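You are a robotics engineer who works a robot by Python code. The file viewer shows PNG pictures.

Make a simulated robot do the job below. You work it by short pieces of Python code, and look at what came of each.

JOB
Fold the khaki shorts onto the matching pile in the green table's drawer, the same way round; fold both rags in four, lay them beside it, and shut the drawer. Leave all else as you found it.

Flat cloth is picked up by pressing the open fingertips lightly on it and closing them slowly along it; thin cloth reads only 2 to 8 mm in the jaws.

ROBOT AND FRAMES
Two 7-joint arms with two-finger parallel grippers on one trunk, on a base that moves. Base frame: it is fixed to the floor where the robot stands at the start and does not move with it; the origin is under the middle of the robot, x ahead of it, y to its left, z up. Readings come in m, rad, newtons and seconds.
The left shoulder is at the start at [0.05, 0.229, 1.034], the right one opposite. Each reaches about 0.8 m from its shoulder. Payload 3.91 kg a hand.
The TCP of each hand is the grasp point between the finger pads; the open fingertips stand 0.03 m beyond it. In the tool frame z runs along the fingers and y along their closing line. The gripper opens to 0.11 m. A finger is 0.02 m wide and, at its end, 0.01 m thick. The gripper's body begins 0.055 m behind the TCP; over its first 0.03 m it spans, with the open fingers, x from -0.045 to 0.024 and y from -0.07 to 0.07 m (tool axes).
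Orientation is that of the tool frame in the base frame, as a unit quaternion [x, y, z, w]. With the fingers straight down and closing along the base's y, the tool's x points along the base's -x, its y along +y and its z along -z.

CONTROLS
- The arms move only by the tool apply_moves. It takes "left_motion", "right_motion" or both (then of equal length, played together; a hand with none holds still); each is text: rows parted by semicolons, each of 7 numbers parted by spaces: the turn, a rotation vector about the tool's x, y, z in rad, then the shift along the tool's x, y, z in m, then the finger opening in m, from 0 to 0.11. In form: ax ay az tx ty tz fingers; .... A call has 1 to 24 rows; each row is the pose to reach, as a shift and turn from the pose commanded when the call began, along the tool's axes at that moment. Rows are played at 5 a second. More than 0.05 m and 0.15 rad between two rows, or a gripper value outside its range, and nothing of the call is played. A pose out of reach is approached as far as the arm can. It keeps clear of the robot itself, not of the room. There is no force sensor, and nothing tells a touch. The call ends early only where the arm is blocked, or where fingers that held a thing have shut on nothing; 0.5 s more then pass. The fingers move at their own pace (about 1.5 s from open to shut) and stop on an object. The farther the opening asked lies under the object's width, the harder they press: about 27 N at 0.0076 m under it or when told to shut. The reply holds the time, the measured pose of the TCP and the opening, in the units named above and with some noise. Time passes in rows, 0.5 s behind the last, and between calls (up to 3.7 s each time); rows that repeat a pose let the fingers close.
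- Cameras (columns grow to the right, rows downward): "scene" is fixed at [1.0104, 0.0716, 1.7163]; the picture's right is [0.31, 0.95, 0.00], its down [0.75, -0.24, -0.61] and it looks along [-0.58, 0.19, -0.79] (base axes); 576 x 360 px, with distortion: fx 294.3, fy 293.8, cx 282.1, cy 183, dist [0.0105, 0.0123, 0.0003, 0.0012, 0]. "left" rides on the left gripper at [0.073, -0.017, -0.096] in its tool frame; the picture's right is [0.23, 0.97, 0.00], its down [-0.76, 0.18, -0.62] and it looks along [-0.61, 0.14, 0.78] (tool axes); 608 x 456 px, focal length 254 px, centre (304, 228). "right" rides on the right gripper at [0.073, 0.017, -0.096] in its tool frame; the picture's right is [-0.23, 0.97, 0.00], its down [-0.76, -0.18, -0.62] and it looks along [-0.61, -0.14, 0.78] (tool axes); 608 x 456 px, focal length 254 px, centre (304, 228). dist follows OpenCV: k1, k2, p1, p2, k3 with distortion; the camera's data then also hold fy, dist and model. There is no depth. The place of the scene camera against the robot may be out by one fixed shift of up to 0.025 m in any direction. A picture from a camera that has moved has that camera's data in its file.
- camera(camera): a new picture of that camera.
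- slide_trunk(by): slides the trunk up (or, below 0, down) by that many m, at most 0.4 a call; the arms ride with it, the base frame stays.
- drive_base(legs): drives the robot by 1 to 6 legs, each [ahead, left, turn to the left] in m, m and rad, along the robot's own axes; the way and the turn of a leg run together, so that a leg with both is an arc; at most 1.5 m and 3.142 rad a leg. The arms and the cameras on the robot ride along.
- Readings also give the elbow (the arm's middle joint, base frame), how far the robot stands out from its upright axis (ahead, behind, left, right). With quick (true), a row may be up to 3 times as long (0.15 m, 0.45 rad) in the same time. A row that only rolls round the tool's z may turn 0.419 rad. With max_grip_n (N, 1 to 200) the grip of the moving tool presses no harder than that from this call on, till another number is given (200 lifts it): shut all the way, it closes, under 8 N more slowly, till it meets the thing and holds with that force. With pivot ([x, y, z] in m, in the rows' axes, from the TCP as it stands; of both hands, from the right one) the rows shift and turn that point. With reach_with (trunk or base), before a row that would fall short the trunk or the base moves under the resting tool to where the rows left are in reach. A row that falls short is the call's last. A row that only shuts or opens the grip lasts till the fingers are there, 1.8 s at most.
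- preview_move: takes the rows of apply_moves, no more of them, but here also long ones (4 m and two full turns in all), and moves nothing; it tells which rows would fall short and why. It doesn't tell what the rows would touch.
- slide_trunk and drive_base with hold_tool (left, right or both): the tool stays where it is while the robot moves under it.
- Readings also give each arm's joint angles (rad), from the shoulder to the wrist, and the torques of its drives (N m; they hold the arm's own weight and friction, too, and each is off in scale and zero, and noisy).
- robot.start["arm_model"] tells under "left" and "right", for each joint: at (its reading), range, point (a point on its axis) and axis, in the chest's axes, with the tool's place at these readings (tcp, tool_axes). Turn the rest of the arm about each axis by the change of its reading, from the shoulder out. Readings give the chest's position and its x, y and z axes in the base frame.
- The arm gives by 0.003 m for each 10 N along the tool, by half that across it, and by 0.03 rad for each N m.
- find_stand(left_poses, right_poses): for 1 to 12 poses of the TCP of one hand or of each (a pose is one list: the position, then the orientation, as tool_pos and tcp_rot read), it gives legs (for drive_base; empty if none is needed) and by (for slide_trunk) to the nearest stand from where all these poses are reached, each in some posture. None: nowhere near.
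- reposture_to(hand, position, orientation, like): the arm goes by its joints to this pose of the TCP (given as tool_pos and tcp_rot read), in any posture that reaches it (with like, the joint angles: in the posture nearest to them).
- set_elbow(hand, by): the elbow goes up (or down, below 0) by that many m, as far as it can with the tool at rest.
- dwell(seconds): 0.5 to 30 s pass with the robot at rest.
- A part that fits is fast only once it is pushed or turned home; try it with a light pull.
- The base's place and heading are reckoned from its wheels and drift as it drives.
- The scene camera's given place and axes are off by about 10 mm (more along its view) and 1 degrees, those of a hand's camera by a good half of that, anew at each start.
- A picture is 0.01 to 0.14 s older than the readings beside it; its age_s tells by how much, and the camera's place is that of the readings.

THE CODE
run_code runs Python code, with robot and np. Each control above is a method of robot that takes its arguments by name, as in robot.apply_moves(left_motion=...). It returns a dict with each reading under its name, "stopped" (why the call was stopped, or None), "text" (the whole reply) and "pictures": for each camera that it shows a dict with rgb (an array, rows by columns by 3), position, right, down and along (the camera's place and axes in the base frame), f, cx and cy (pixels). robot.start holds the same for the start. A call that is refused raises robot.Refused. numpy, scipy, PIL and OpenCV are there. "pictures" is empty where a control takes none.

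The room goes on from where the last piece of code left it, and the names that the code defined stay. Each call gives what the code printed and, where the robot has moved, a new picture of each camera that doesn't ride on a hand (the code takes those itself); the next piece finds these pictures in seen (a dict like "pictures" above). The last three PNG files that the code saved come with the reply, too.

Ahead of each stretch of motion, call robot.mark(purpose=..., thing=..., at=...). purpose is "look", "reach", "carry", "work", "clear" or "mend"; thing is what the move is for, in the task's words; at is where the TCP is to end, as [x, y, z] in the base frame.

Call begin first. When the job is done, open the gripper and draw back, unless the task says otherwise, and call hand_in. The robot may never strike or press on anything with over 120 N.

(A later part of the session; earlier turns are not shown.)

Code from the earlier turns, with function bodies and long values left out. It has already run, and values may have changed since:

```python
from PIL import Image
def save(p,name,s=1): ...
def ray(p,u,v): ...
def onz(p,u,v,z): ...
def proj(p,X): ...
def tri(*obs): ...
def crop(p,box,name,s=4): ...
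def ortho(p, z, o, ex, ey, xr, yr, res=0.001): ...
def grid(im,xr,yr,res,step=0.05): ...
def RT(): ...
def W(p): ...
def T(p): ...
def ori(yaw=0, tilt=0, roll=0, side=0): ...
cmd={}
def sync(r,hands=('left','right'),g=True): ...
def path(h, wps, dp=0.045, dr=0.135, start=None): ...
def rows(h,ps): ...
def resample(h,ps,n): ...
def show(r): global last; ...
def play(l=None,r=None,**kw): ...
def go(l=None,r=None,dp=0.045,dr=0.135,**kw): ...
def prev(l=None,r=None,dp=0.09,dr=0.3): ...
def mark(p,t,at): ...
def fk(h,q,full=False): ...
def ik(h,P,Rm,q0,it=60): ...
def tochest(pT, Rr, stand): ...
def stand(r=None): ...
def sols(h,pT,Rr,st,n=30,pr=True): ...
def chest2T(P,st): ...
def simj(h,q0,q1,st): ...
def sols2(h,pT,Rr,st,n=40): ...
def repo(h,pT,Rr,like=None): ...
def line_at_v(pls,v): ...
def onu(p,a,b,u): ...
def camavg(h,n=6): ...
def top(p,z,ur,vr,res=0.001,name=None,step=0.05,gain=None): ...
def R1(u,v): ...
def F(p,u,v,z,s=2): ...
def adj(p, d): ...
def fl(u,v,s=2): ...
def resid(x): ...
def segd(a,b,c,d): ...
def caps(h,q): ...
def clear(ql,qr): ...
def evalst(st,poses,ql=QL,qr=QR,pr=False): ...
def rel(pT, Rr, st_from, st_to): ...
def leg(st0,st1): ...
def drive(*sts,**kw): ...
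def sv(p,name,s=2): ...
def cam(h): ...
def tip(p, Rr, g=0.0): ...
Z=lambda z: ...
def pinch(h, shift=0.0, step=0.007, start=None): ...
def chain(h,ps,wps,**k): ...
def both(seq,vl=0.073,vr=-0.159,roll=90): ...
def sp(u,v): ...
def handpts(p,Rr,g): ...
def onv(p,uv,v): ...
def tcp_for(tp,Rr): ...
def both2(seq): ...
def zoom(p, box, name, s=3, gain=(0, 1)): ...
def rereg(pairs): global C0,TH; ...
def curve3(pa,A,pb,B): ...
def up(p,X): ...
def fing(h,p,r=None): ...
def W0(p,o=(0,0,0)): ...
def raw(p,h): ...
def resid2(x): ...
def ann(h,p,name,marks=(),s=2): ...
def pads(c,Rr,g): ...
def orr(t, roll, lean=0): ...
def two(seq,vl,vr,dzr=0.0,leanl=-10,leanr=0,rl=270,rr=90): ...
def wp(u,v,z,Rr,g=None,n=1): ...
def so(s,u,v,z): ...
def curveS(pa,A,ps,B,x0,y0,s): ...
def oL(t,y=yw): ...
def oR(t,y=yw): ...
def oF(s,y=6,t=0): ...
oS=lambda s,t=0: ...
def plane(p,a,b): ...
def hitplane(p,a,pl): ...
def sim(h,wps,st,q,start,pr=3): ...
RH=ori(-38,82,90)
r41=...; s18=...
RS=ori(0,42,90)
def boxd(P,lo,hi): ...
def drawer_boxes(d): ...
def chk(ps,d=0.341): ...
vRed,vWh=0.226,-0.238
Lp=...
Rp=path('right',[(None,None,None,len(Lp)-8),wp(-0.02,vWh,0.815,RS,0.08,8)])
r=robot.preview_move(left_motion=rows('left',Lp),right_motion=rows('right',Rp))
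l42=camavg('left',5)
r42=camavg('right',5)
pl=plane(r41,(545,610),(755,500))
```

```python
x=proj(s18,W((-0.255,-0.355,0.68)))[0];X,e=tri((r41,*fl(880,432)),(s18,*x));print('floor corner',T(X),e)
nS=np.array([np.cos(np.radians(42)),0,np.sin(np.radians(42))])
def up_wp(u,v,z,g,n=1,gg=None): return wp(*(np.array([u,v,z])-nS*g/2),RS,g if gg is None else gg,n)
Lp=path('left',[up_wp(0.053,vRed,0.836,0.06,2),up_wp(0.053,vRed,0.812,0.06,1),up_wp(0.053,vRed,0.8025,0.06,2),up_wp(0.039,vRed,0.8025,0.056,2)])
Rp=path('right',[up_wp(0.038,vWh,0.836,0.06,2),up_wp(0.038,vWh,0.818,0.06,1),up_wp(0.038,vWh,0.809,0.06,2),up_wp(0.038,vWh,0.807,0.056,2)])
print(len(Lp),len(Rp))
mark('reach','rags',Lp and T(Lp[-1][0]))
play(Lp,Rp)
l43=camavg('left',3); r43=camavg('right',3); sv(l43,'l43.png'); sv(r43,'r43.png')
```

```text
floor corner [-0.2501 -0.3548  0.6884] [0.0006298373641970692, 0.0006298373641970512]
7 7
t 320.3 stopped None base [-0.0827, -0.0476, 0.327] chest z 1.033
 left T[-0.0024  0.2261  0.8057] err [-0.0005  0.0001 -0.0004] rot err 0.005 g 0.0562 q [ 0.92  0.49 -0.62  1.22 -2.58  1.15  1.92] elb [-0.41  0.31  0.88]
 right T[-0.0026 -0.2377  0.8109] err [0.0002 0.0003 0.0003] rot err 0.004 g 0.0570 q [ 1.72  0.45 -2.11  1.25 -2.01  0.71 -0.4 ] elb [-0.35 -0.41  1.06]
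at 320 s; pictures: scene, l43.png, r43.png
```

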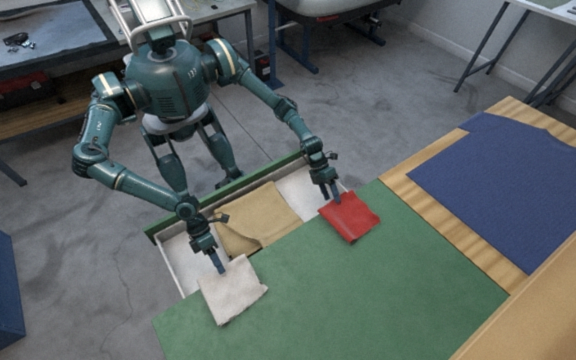

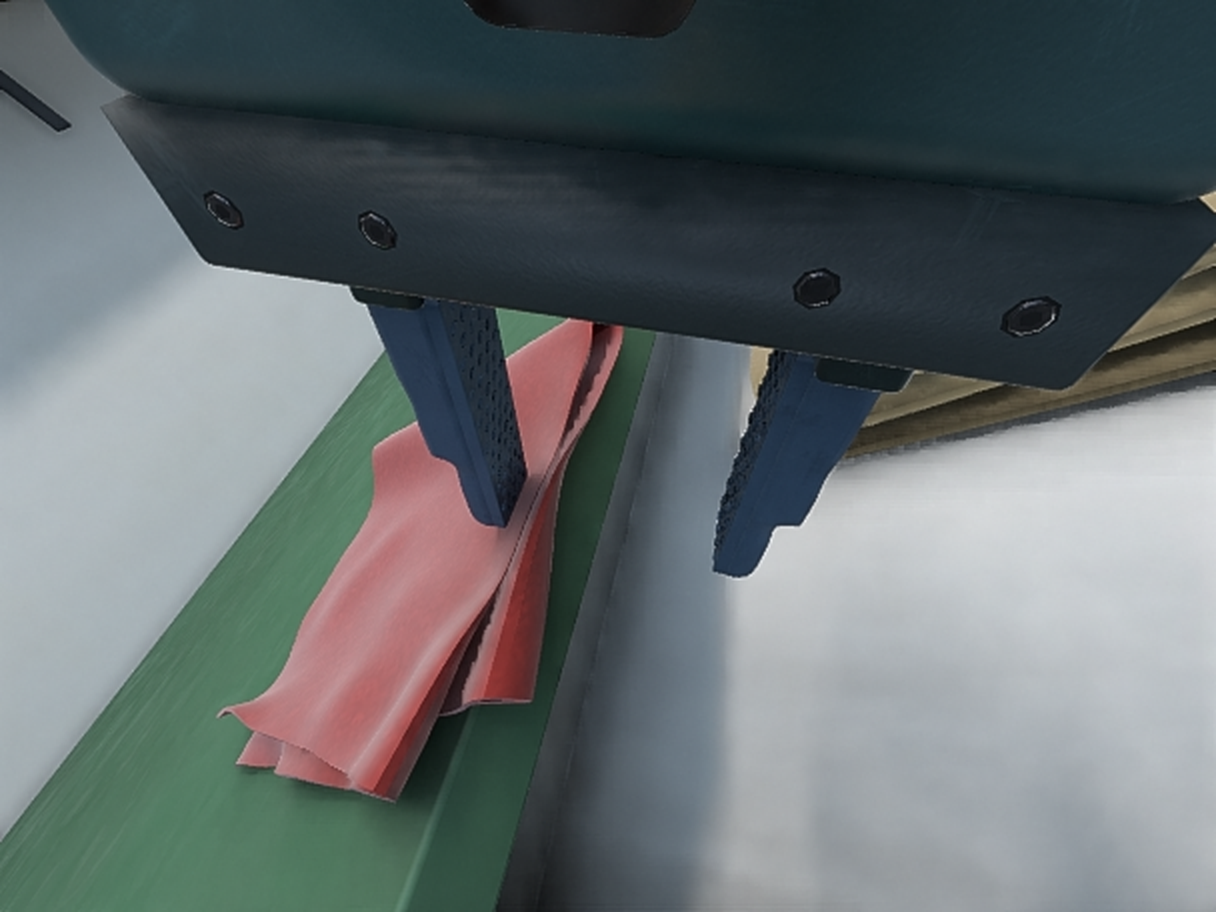

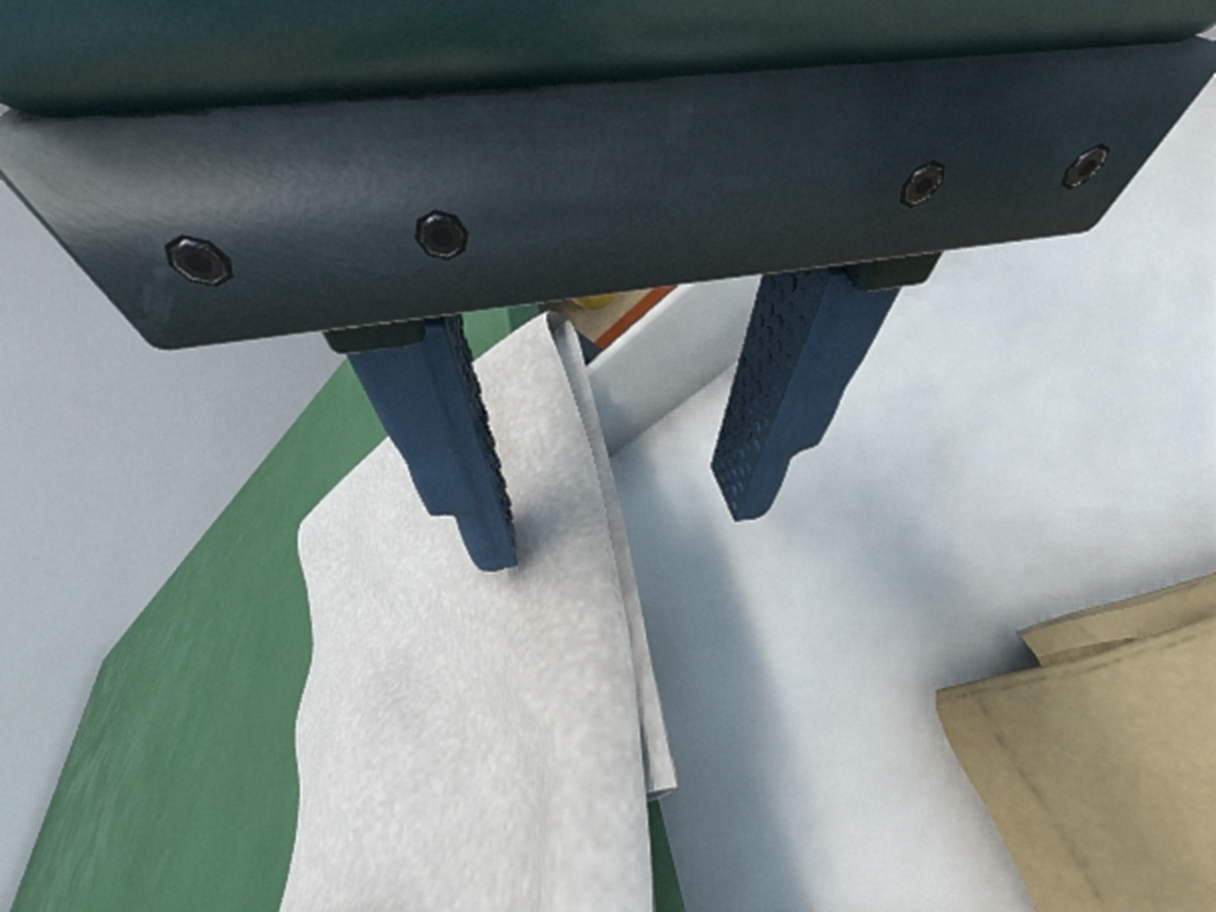

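```python
print('L edge',np.round([F(l43,*a,0.797) for a in [(465,720),(402,905)]],4),'upper',np.round([F(l43,*a,0.803) for a in [(545,475),(520,530),(500,580)]],4))
mark('mend','red rag',T(cmd['left'][0]))
go(l=[up_wp(0.044,vRed,0.811,0.056,1),up_wp(0.058,vRed,0.811,0.056,1),up_wp(0.058,vRed,0.798,0.056,2),up_wp(0.039,vRed,0.798,0.056,3)])
l44=camavg('left',3); sv(l44,'l44.png')
```

```text
L edge [[0.0338 0.2841 0.797 ]
 [0.0323 0.3157 0.797 ]] upper [[0.029  0.2201 0.803 ]
 [0.031  0.2383 0.803 ]
 [0.0314 0.253  0.803 ]]
t 322.1 stopped None base [-0.0827, -0.0476, 0.327] chest z 1.033
 left T[-0.0026  0.2257  0.8014] err [-0.0007 -0.0003 -0.0002] rot err 0.005 g 0.0566 q [ 0.92  0.49 -0.62  1.22 -2.58  1.14  1.93] elb [-0.41  0.31  0.88]
 right T[-0.0026 -0.2376  0.8109] err [0.0003 0.0004 0.0003] rot err 0.004 g 0.0570 q [ 1.72  0.45 -2.11  1.25 -2.01  0.71 -0.4 ] elb [-0.35 -0.41  1.06]
at 322 s; pictures: scene, l44.png
```

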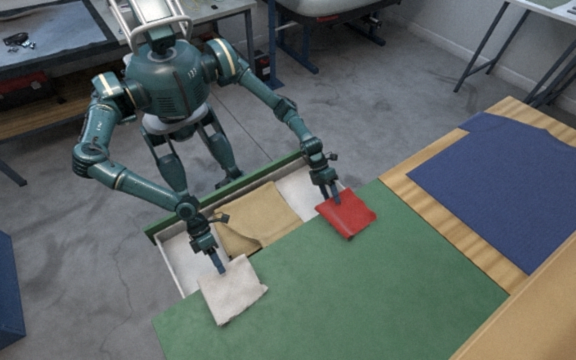

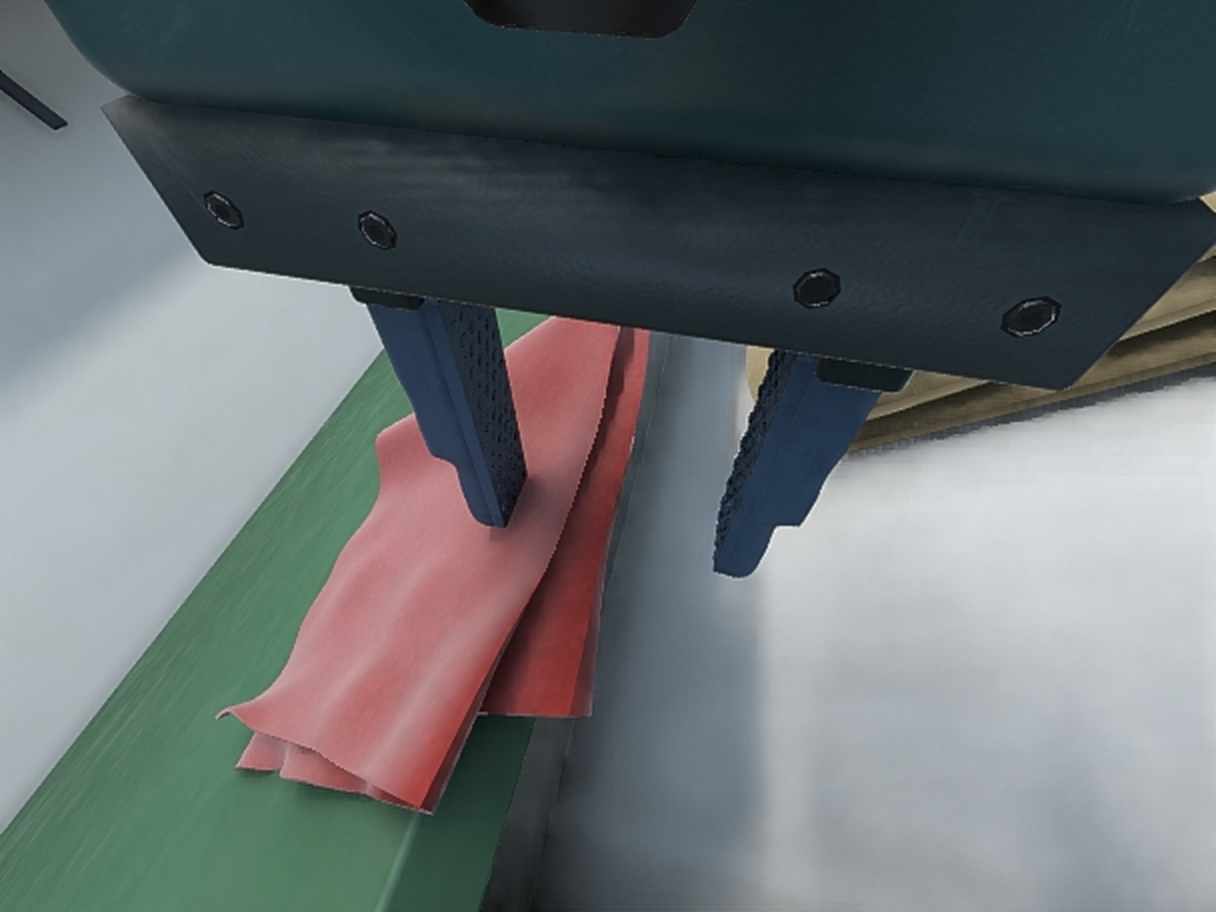

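```python
gs=np.linspace(0.056,0.007,7)[1:]
LW=[up_wp(0.039-0.002*min(1,(i+1)/3),vRed,0.798+0.007*min(1,(i+1)/4),g) for i,g in enumerate(gs)]
RW=[up_wp(0.038,vWh,0.807+0.001*min(1,(i+1)/3),g) for i,g in enumerate(gs)]
mark('reach','rags',LW[-1][0])
go(l=LW+[(None,None,0.0)],r=RW+[(None,None,0.0)])
l45=camavg('left',3); r45=camavg('right',3); sv(l45,'l45.png'); sv(r45,'r45.png')
```

```text
t 324.6 stopped None base [-0.0827, -0.0476, 0.327] chest z 1.033
 left T[0.0141 0.2259 0.8253] err [-0.0002 -0.0001  0.0003] rot err 0.005 g 0.0033 q [ 1.    0.45 -0.62  1.13 -2.57  1.16  1.88] elb [-0.4   0.3   0.89]
 right T[ 0.0154 -0.238   0.8295] err [ 0.     -0.      0.0015] rot err 0.006 g 0.0030 q [ 1.72  0.42 -2.08  1.16 -1.92  0.71 -0.52] elb [-0.35 -0.4   1.07]
at 325 s; pictures: scene, l45.png, r45.png
```

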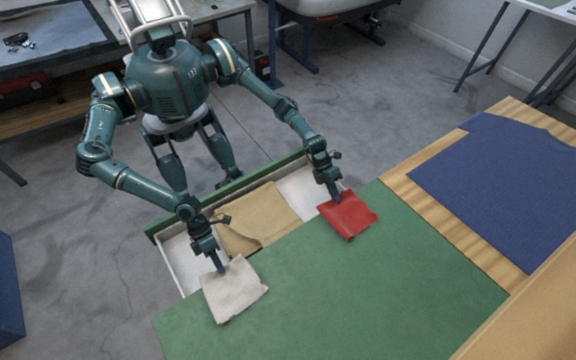

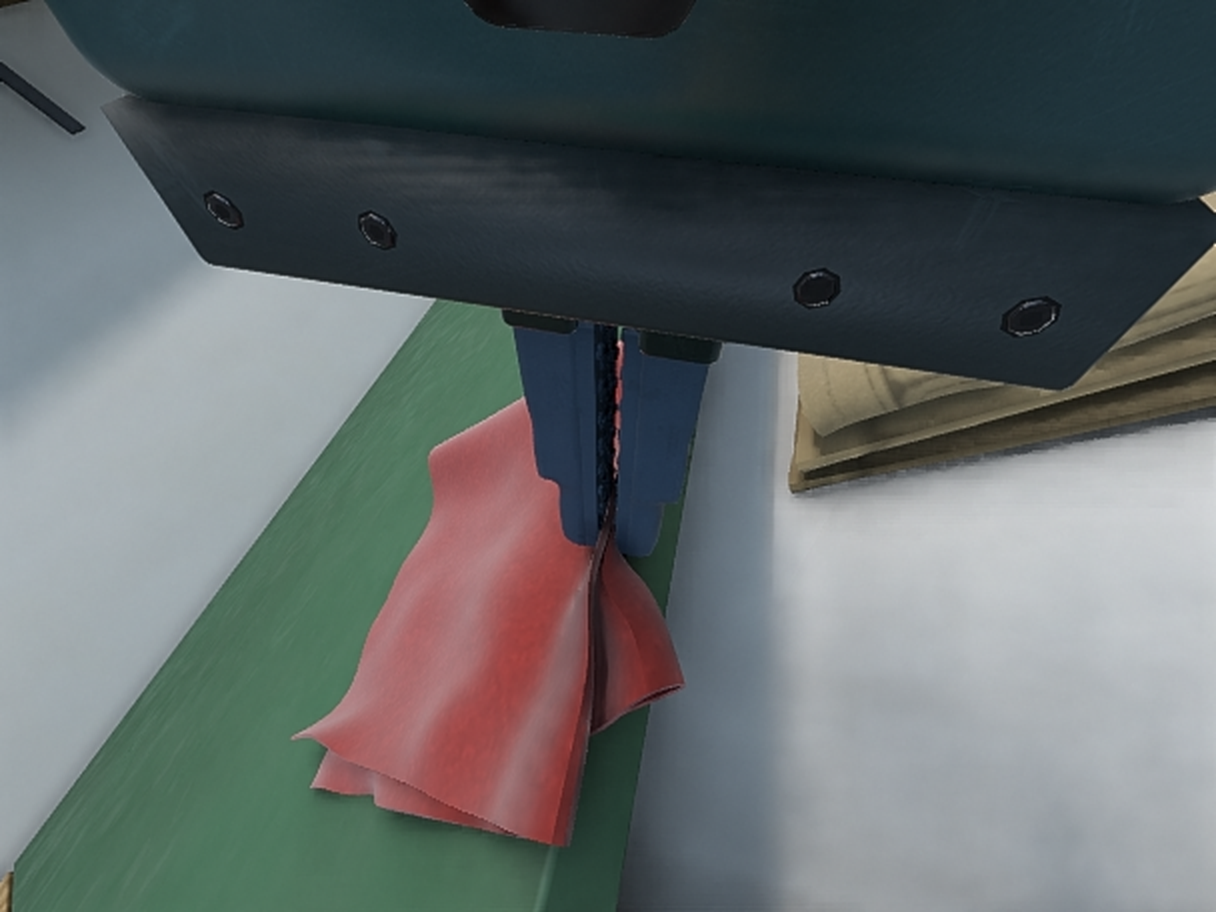

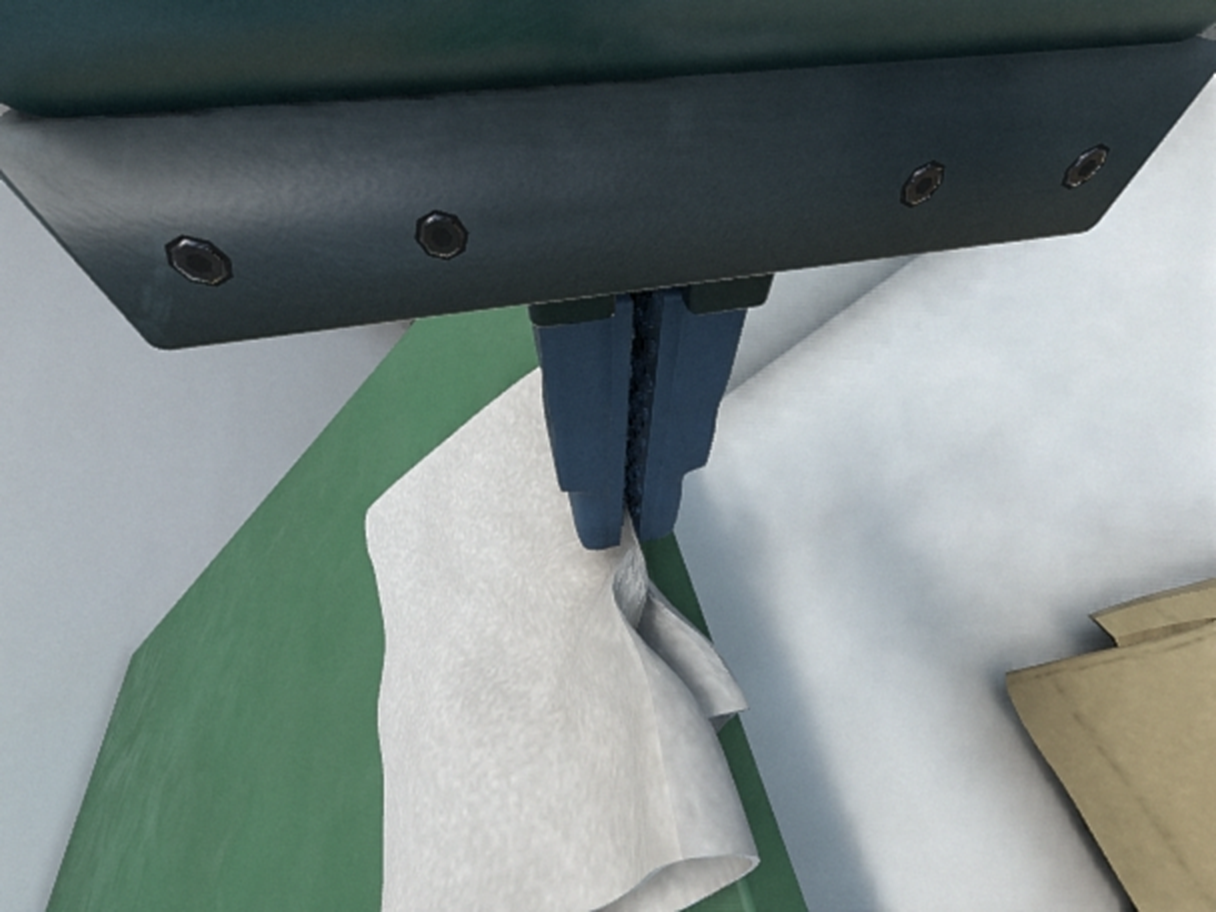

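```python
oT=lambda t:ori(0,t,90)
mark('carry','rags',tcp_for((-0.13,0.23,0.69),oT(15)))
go(l=[wp(0.032,vRed,0.825,oT(42),None,1),wp(0.025,vRed,0.865,oT(36),None,2)],r=[wp(0.033,vWh,0.828,oT(42),None,1),wp(0.027,vWh-0.005,0.865,oT(36),None,2)])
l46=camavg('left',3); r46=camavg('right',3); sv(l46,'l46.png'); sv(r46,'r46.png')
```

```text
t 326.1 stopped None base [-0.0827, -0.0476, 0.327] chest z 1.034
 left T[0.0069 0.2262 0.889 ] err [-0.0005  0.0002 -0.0003] rot err 0.004 g 0.0030 q [ 1.15  0.44 -0.62  1.1  -2.49  1.39  1.85] elb [-0.38  0.29  0.93]
 right T[ 0.0095 -0.2432  0.8894] err [ 0.0001 -0.0002  0.0001] rot err 0.006 g 0.0030 q [ 1.82  0.43 -2.03  1.12 -1.65  0.87 -0.76] elb [-0.35 -0.4   1.1 ]
at 326 s; pictures: scene, l46.png, r46.png
```

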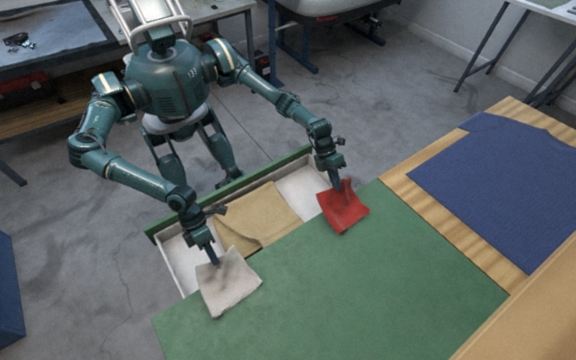

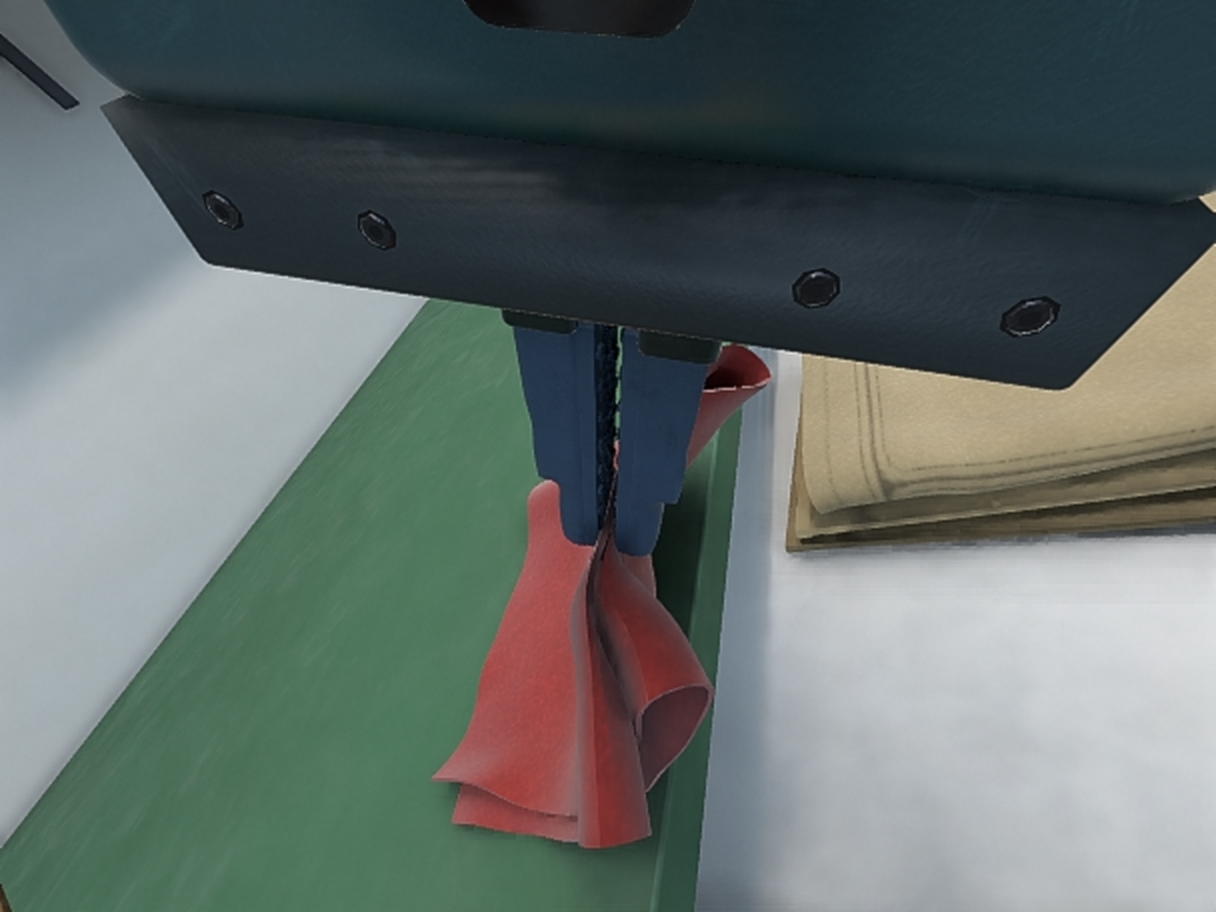

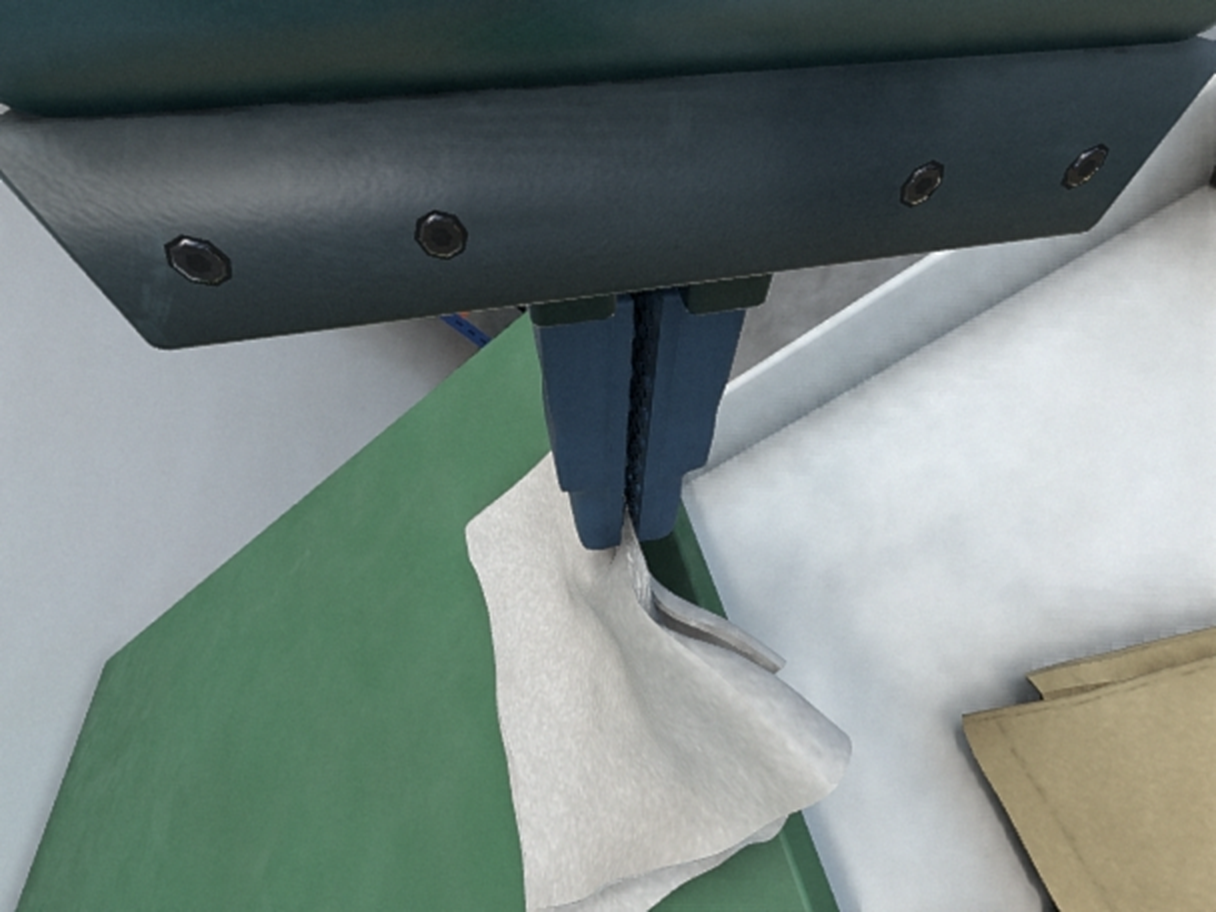

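```python
vl,vr=0.230,-0.276
L=[wp(0.005,0.227,0.922,oT(32),None,2),wp(-0.04,vl,0.94,oT(28),None,3),wp(-0.045,vl,0.90,oT(28),None,2),wp(-0.04,vl,0.838,oT(30),None,3)]
R=[wp(0.007,-0.255,0.915,oT(32),None,2),wp(-0.04,-0.274,0.93,oT(28),None,3),wp(-0.045,vr,0.89,oT(28),None,2),wp(-0.04,vr,0.83,oT(30),None,3)]
L2=[wp(-0.07,vl,0.795,oT(30),None,2),wp(-0.115,vl,0.745,oT(26),None,3),wp(-0.147,vl,0.705,oT(20),None,2),wp(-0.153,vl,0.69,oT(16),None,2),wp(-0.185,vl,0.69,oT(3),0.03,2)]
R2=[wp(-0.07,vr,0.788,oT(30),None,2),wp(-0.115,vr,0.74,oT(26),None,3),wp(-0.147,vr,0.703,oT(20),None,2),wp(-0.153,vr,0.69,oT(16),None,2),wp(-0.185,vr,0.69,oT(3),0.03,2)]
chk(path('left',L+L2));chk(path('right',R+R2))
r=prev(l=L+L2,r=R+R2)
if 'every row' in r['text']:
    go(l=L,r=R)
    l47=camavg('left',1); r47=camavg('right',1)
```

```text
{'front': np.float64(0.01), 'inner': np.float64(0.032), 'rw': np.float64(0.551), 'lw': np.float64(0.06), 'table': np.float64(0.076), 'pile': np.float64(0.062), 'floor': np.float64(0.019)}
{'front': np.float64(0.01), 'inner': np.float64(0.032), 'rw': np.float64(0.053), 'lw': np.float64(0.517), 'table': np.float64(0.071), 'pile': np.float64(0.047), 'floor': np.float64(0.019)}
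every row is in reach
t 328.7 stopped None base [-0.0828, -0.0476, 0.327] chest z 1.034
 left T[-0.0549  0.2301  0.8636] err [ 0.0001  0.0001 -0.0004] rot err 0.003 g 0.0030 q [ 1.01  0.56 -0.6   1.38 -2.43  1.55  1.94] elb [-0.41  0.33  0.91]
 right T[-0.0544 -0.2757  0.8554] err [ 0.0006  0.0003 -0.0006] rot err 0.004 g 0.0030 q [ 1.86  0.61 -2.08  1.42 -1.7   0.91 -0.67] elb [-0.38 -0.45  1.1 ]
at 329 s; pictures: scene
```

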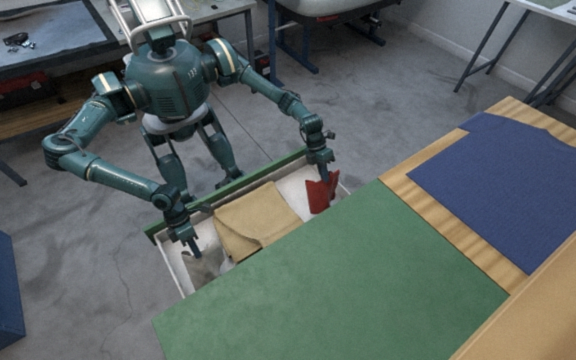

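```python
l47=camavg('left',3); r47=camavg('right',3); sv(l47,'l47.png'); sv(r47,'r47.png')
s19=camavg('scene',6); Image.fromarray(s19['rgb']).crop((130,120,390,320)).resize((1300,1000),Image.LANCZOS).save('s19.png')
```

```text
at 331 s; pictures: l47.png, r47.png, s19.png
```

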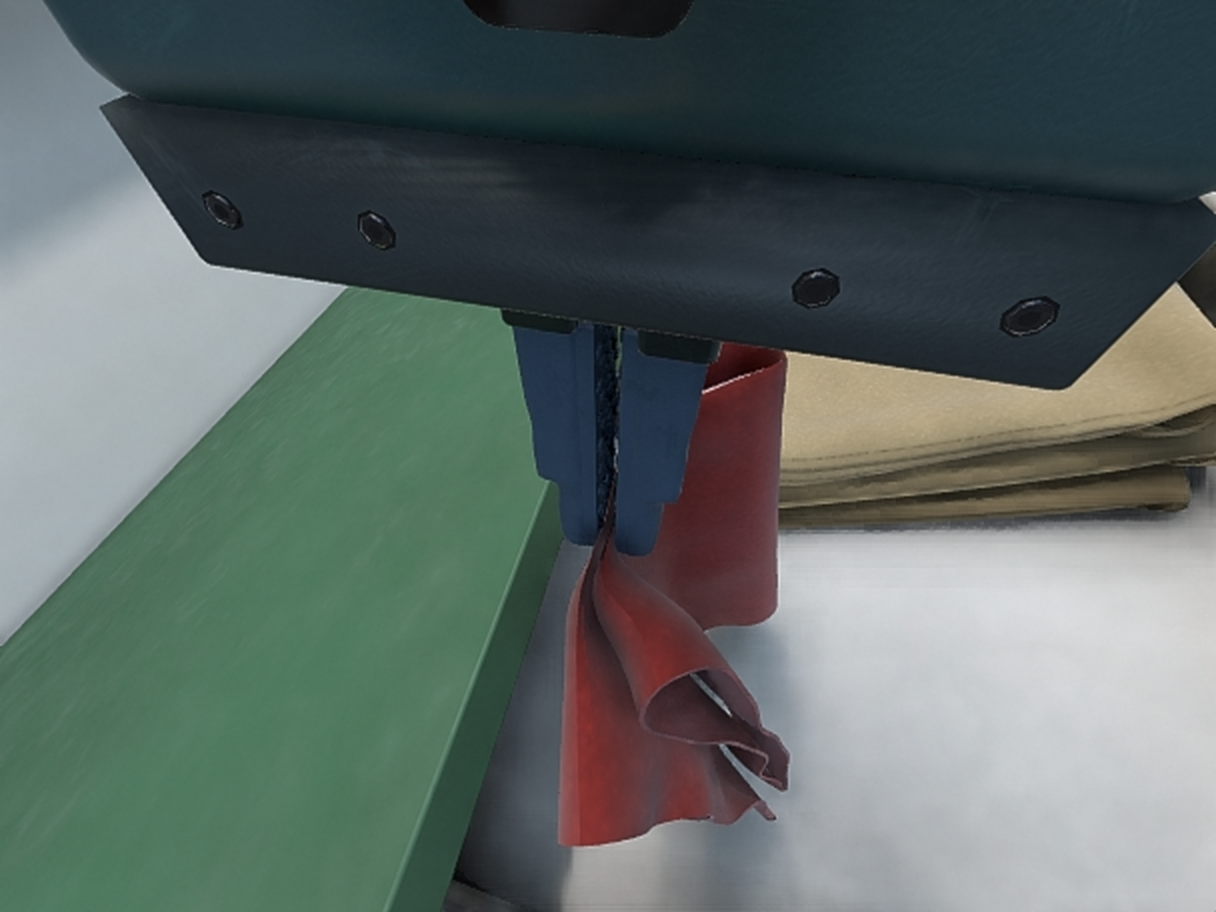

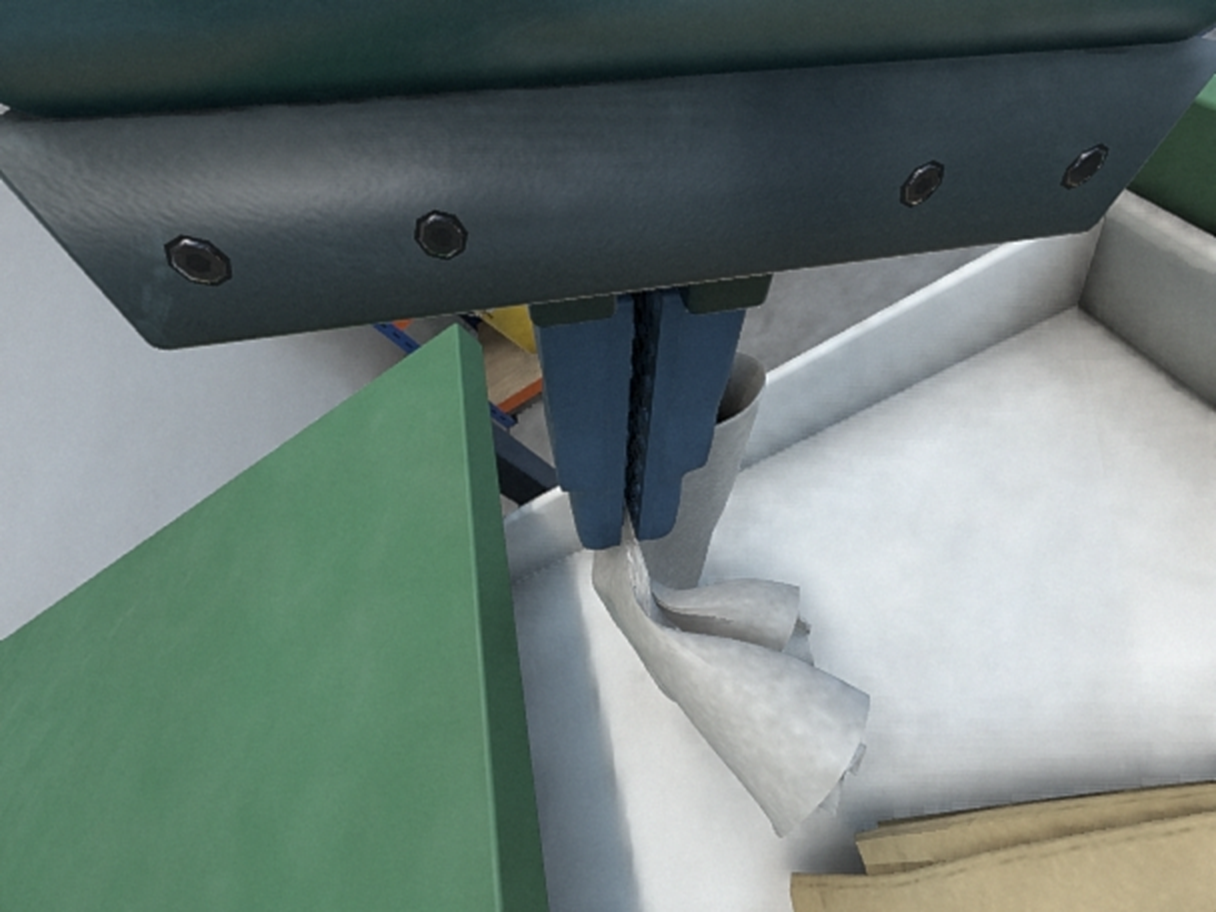

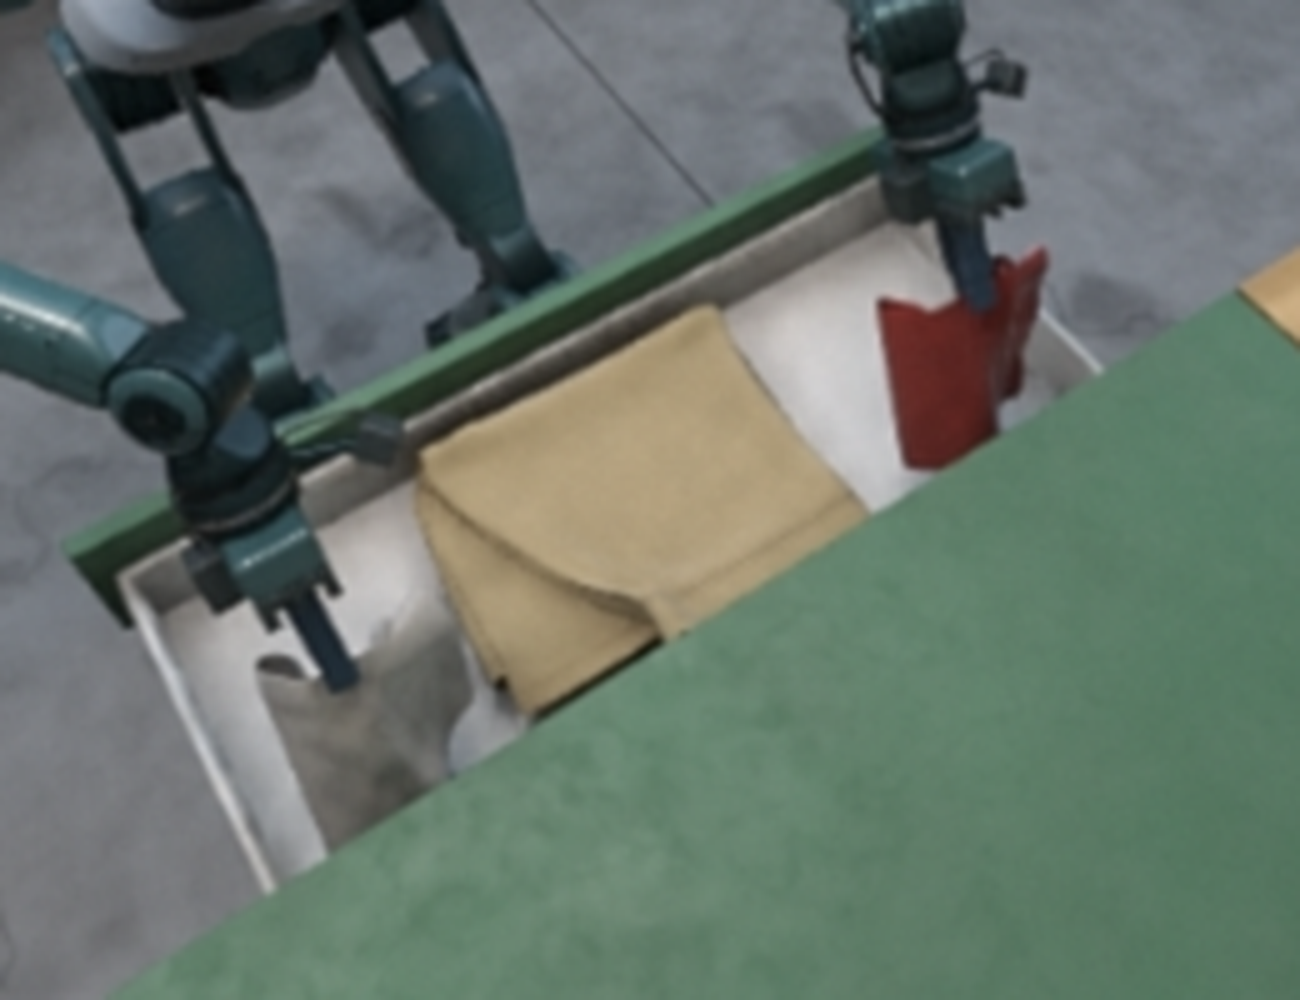

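```python
X,e=tri((r47,*fl(1080,305)),(r41,*fl(880,432)));print(T(X),e)
X,e=tri((r47,*fl(1080,305)),(s19,130+163/5-0.5,120+617/5-0.5));print(T(X),e)
X,e=tri((l45,*fl(790,491)),(l46,*fl(787,551)),(l42,*fl(718,523)));print('pile corner',T(X),e)
print(F(r47,1080,305,0.668),F(r47,745,468,0.668),F(r47,512,582,0.668),F(l47,1190,508,0.668),F(l47,785,527,0.668),F(r47,858,845,0.69),F(r47,1210,782,0.69))
```

```text
[-0.2519 -0.368   0.6636] [0.0002575674978247559, 0.0002575674978247324]
[-0.2522 -0.365   0.6708] [0.0040324524965393216, 0.004032452496539236]
pile corner [0.049  0.1167 0.6616] [0.0007255967783939832, 0.0003471897708994198, 0.0003913253020599796]
[-0.2491 -0.3651  0.668 ] [-0.0643 -0.3649  0.668 ] [ 0.1136 -0.3643  0.668 ] [-0.2167  0.1312  0.668 ] [-0.0445  0.1248  0.668 ] [-0.0424 -0.1853  0.69  ] [-0.1502 -0.1797  0.69  ]
at 331 s; pictures: none, as the robot has not moved
```

```python
L2=[wp(-0.05,vl,0.812,oT(30),None,1),wp(-0.085,vl,0.785,oT(30),None,2),wp(-0.125,vl,0.745,oT(26),None,3),wp(-0.148,vl,0.705,oT(21),None,2),wp(-0.150,vl,0.686,oT(17),None,2)]
R2=[wp(-0.048,vr,0.803,oT(30),None,1),wp(-0.083,vr,0.777,oT(30),None,2),wp(-0.123,vr,0.74,oT(26),None,3),wp(-0.145,vr,0.703,oT(21),None,2),wp(-0.147,vr,0.686,oT(17),None,2)]
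chk(path('left',L2),0.336);chk(path('right',R2),0.336)
go(l=L2,r=R2)
l48=camavg('left',3); r48=camavg('right',3); sv(l48,'l48.png'); sv(r48,'r48.png')
s20=camavg('scene',6); Image.fromarray(s20['rgb']).crop((130,120,390,320)).resize((1300,1000),Image.LANCZOS).save('s20.png')
```

```text
{'front': np.float64(0.016), 'inner': np.float64(0.026), 'rw': np.float64(0.551), 'lw': np.float64(0.055), 'table': np.float64(0.073), 'pile': np.float64(0.061), 'floor': np.float64(0.015)}
{'front': np.float64(0.018), 'inner': np.float64(0.027), 'rw': np.float64(0.05), 'lw': np.float64(0.517), 'table': np.float64(0.069), 'pile': np.float64(0.042), 'floor': np.float64(0.015)}
t 333.3 stopped None base [-0.0827, -0.0476, 0.327] chest z 1.032
 left T[-0.1593  0.2294  0.7149] err [-0.0006 -0.0006  0.0002] rot err 0.002 g 0.0030 q [ 0.65  0.68 -0.62  1.61 -2.39  1.53  2.06] elb [-0.48  0.36  0.84]
 right T[-0.1552 -0.2749  0.7143] err [ 0.0006  0.0011 -0.0004] rot err 0.005 g 0.0030 q [ 1.66  0.69 -2.14  1.62 -1.83  0.89 -0.49] elb [-0.39 -0.47  1.04]
at 333 s; pictures: scene, l48.png, r48.png, s20.png
```

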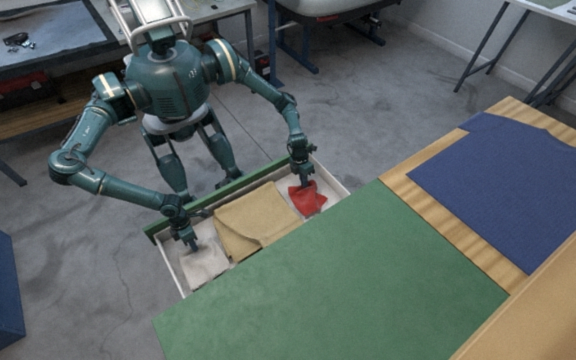

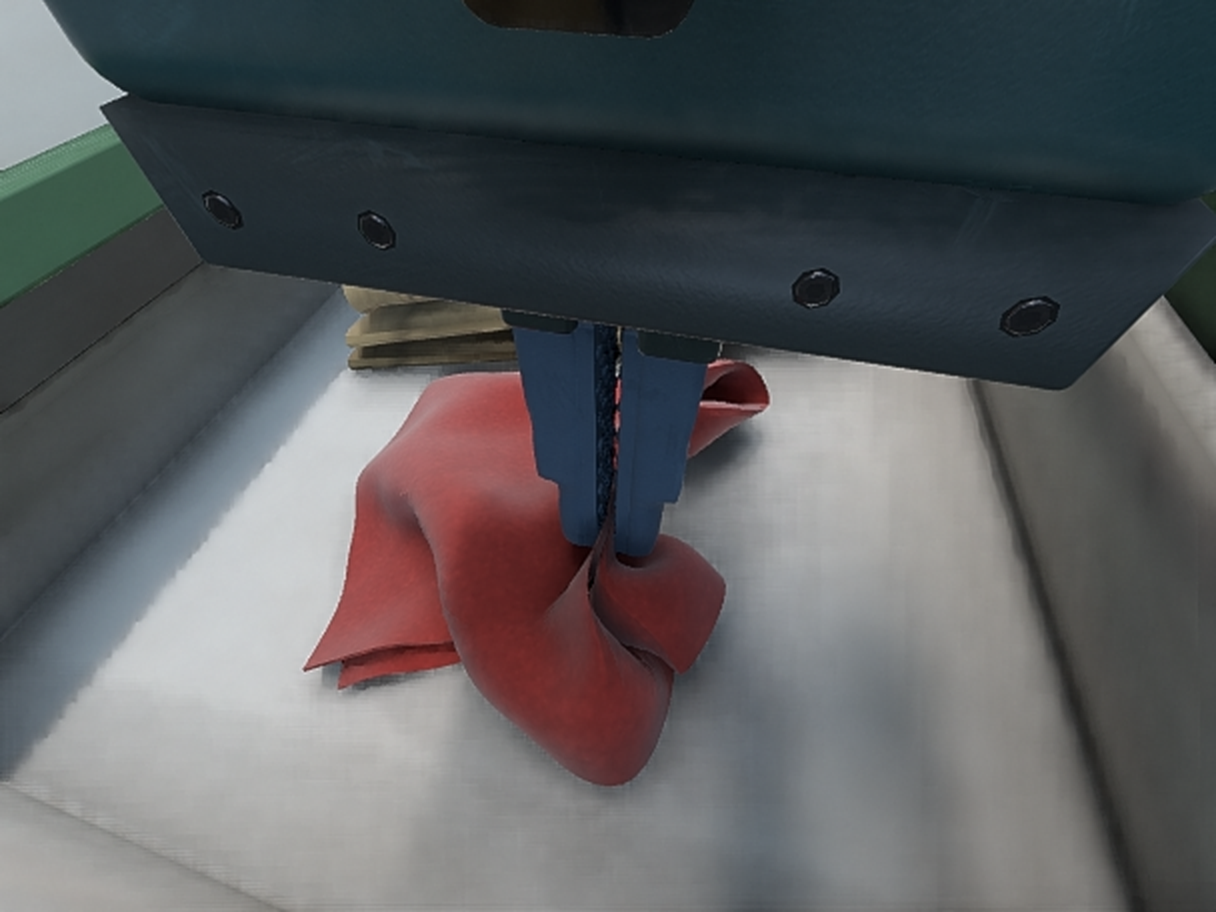

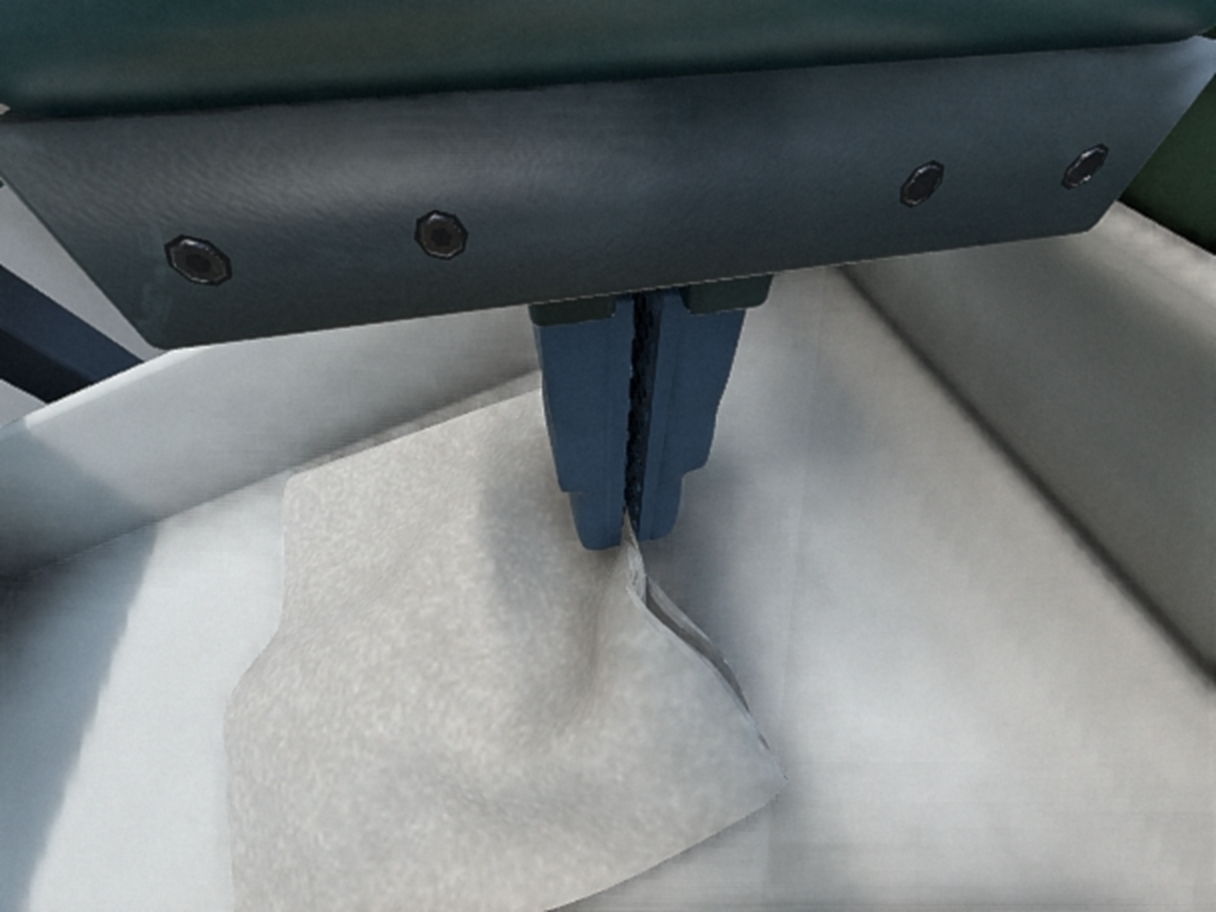

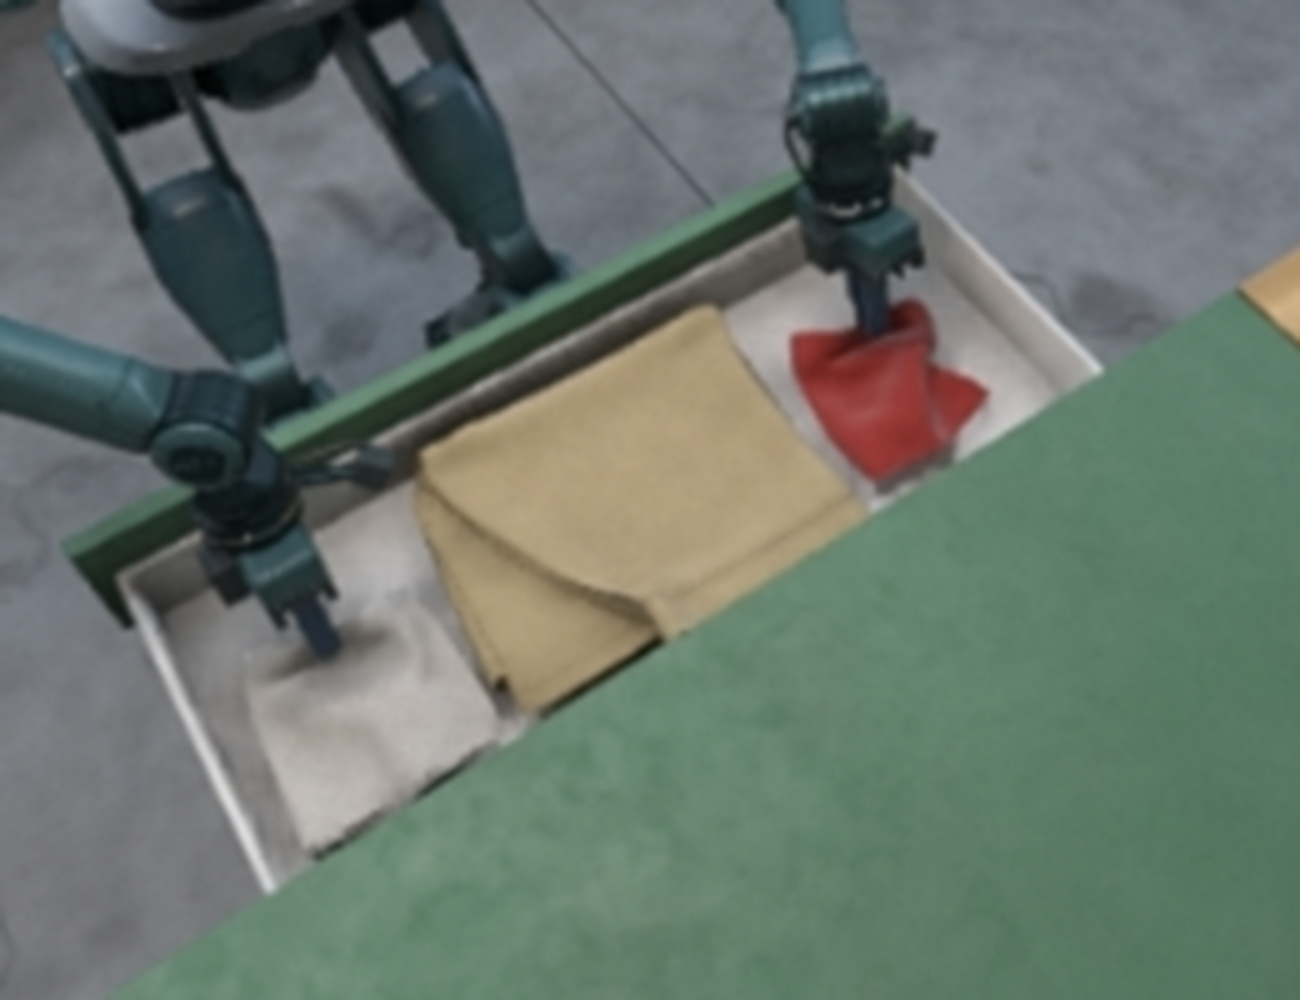

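```python
print('red far-left',F(l48,305,670,0.668),F(l48,340,688,0.666),'far mid',F(l48,360,480,0.675),'far right',F(l48,430,380,0.675),'near right',F(l48,768,400,0.68))
R=[wp(-0.151,vr,0.686,oT(16),0.014),wp(-0.16,vr,0.686,oT(11),0.026,2),wp(-0.178,vr,0.688,oT(3),0.03,2),wp(-0.176,vr,0.73,oT(3),0.036,2),wp(-0.15,vr,0.82,oT(8),0.05,3)]
L=[wp(-0.145,vl,0.72,oT(15),None,3),wp(-0.125,vl,0.755,ori(0,10,90,6),None,3),wp(-0.105,vl+0.005,0.78,ori(0,6,90,12),None,4)]
chk(path('left',L),0.336);chk(path('right',R),0.336)
r=prev(l=L,r=R)
if 'every row' in r['text']:
    mark('mend','red rag',L[-1][0])
    go(l=L,r=R)
    l49=camavg('left',3); r49=camavg('right',3); sv(l49,'l49.png'); sv(r49,'r49.png')
    s21=camavg('scene',6); Image.fromarray(s21['rgb']).crop((130,120,390,320)).resize((1300,1000),Image.LANCZOS).save('s21.png')
```

```text
red far-left [-0.0518  0.2796  0.668 ] [-0.067   0.2822  0.666 ] far mid [-0.0323  0.2083  0.675 ] far right [-0.0353  0.1478  0.675 ] near right [-0.1913  0.1766  0.68  ]
{'front': np.float64(0.023), 'inner': np.float64(0.038), 'rw': np.float64(0.55), 'lw': np.float64(0.067), 'table': np.float64(0.096), 'pile': np.float64(0.065), 'floor': np.float64(0.027)}
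{'front': np.float64(0.011), 'inner': np.float64(0.027), 'rw': np.float64(0.051), 'lw': np.float64(0.517), 'table': np.float64(0.136), 'pile': np.float64(0.043), 'floor': np.float64(0.013)}
every row is in reach
t 335.8 stopped None base [-0.0828, -0.0476, 0.327] chest z 1.034
 left T[-0.1081  0.2283  0.8095] err [-0.     -0.0005  0.0003] rot err 0.001 g 0.0030 q [ 1.13  0.54 -0.92  1.26 -2.31  1.83  2.04] elb [-0.39  0.32  0.93]
 right T[-0.1539 -0.2765  0.8494] err [ 0.0003 -0.0005 -0.0003] rot err 0.004 g 0.0496 q [ 1.87  0.71 -2.    1.57 -1.44  1.25 -0.75] elb [-0.4  -0.47  1.1 ]
at 336 s; pictures: scene, l49.png, r49.png, s21.png
```

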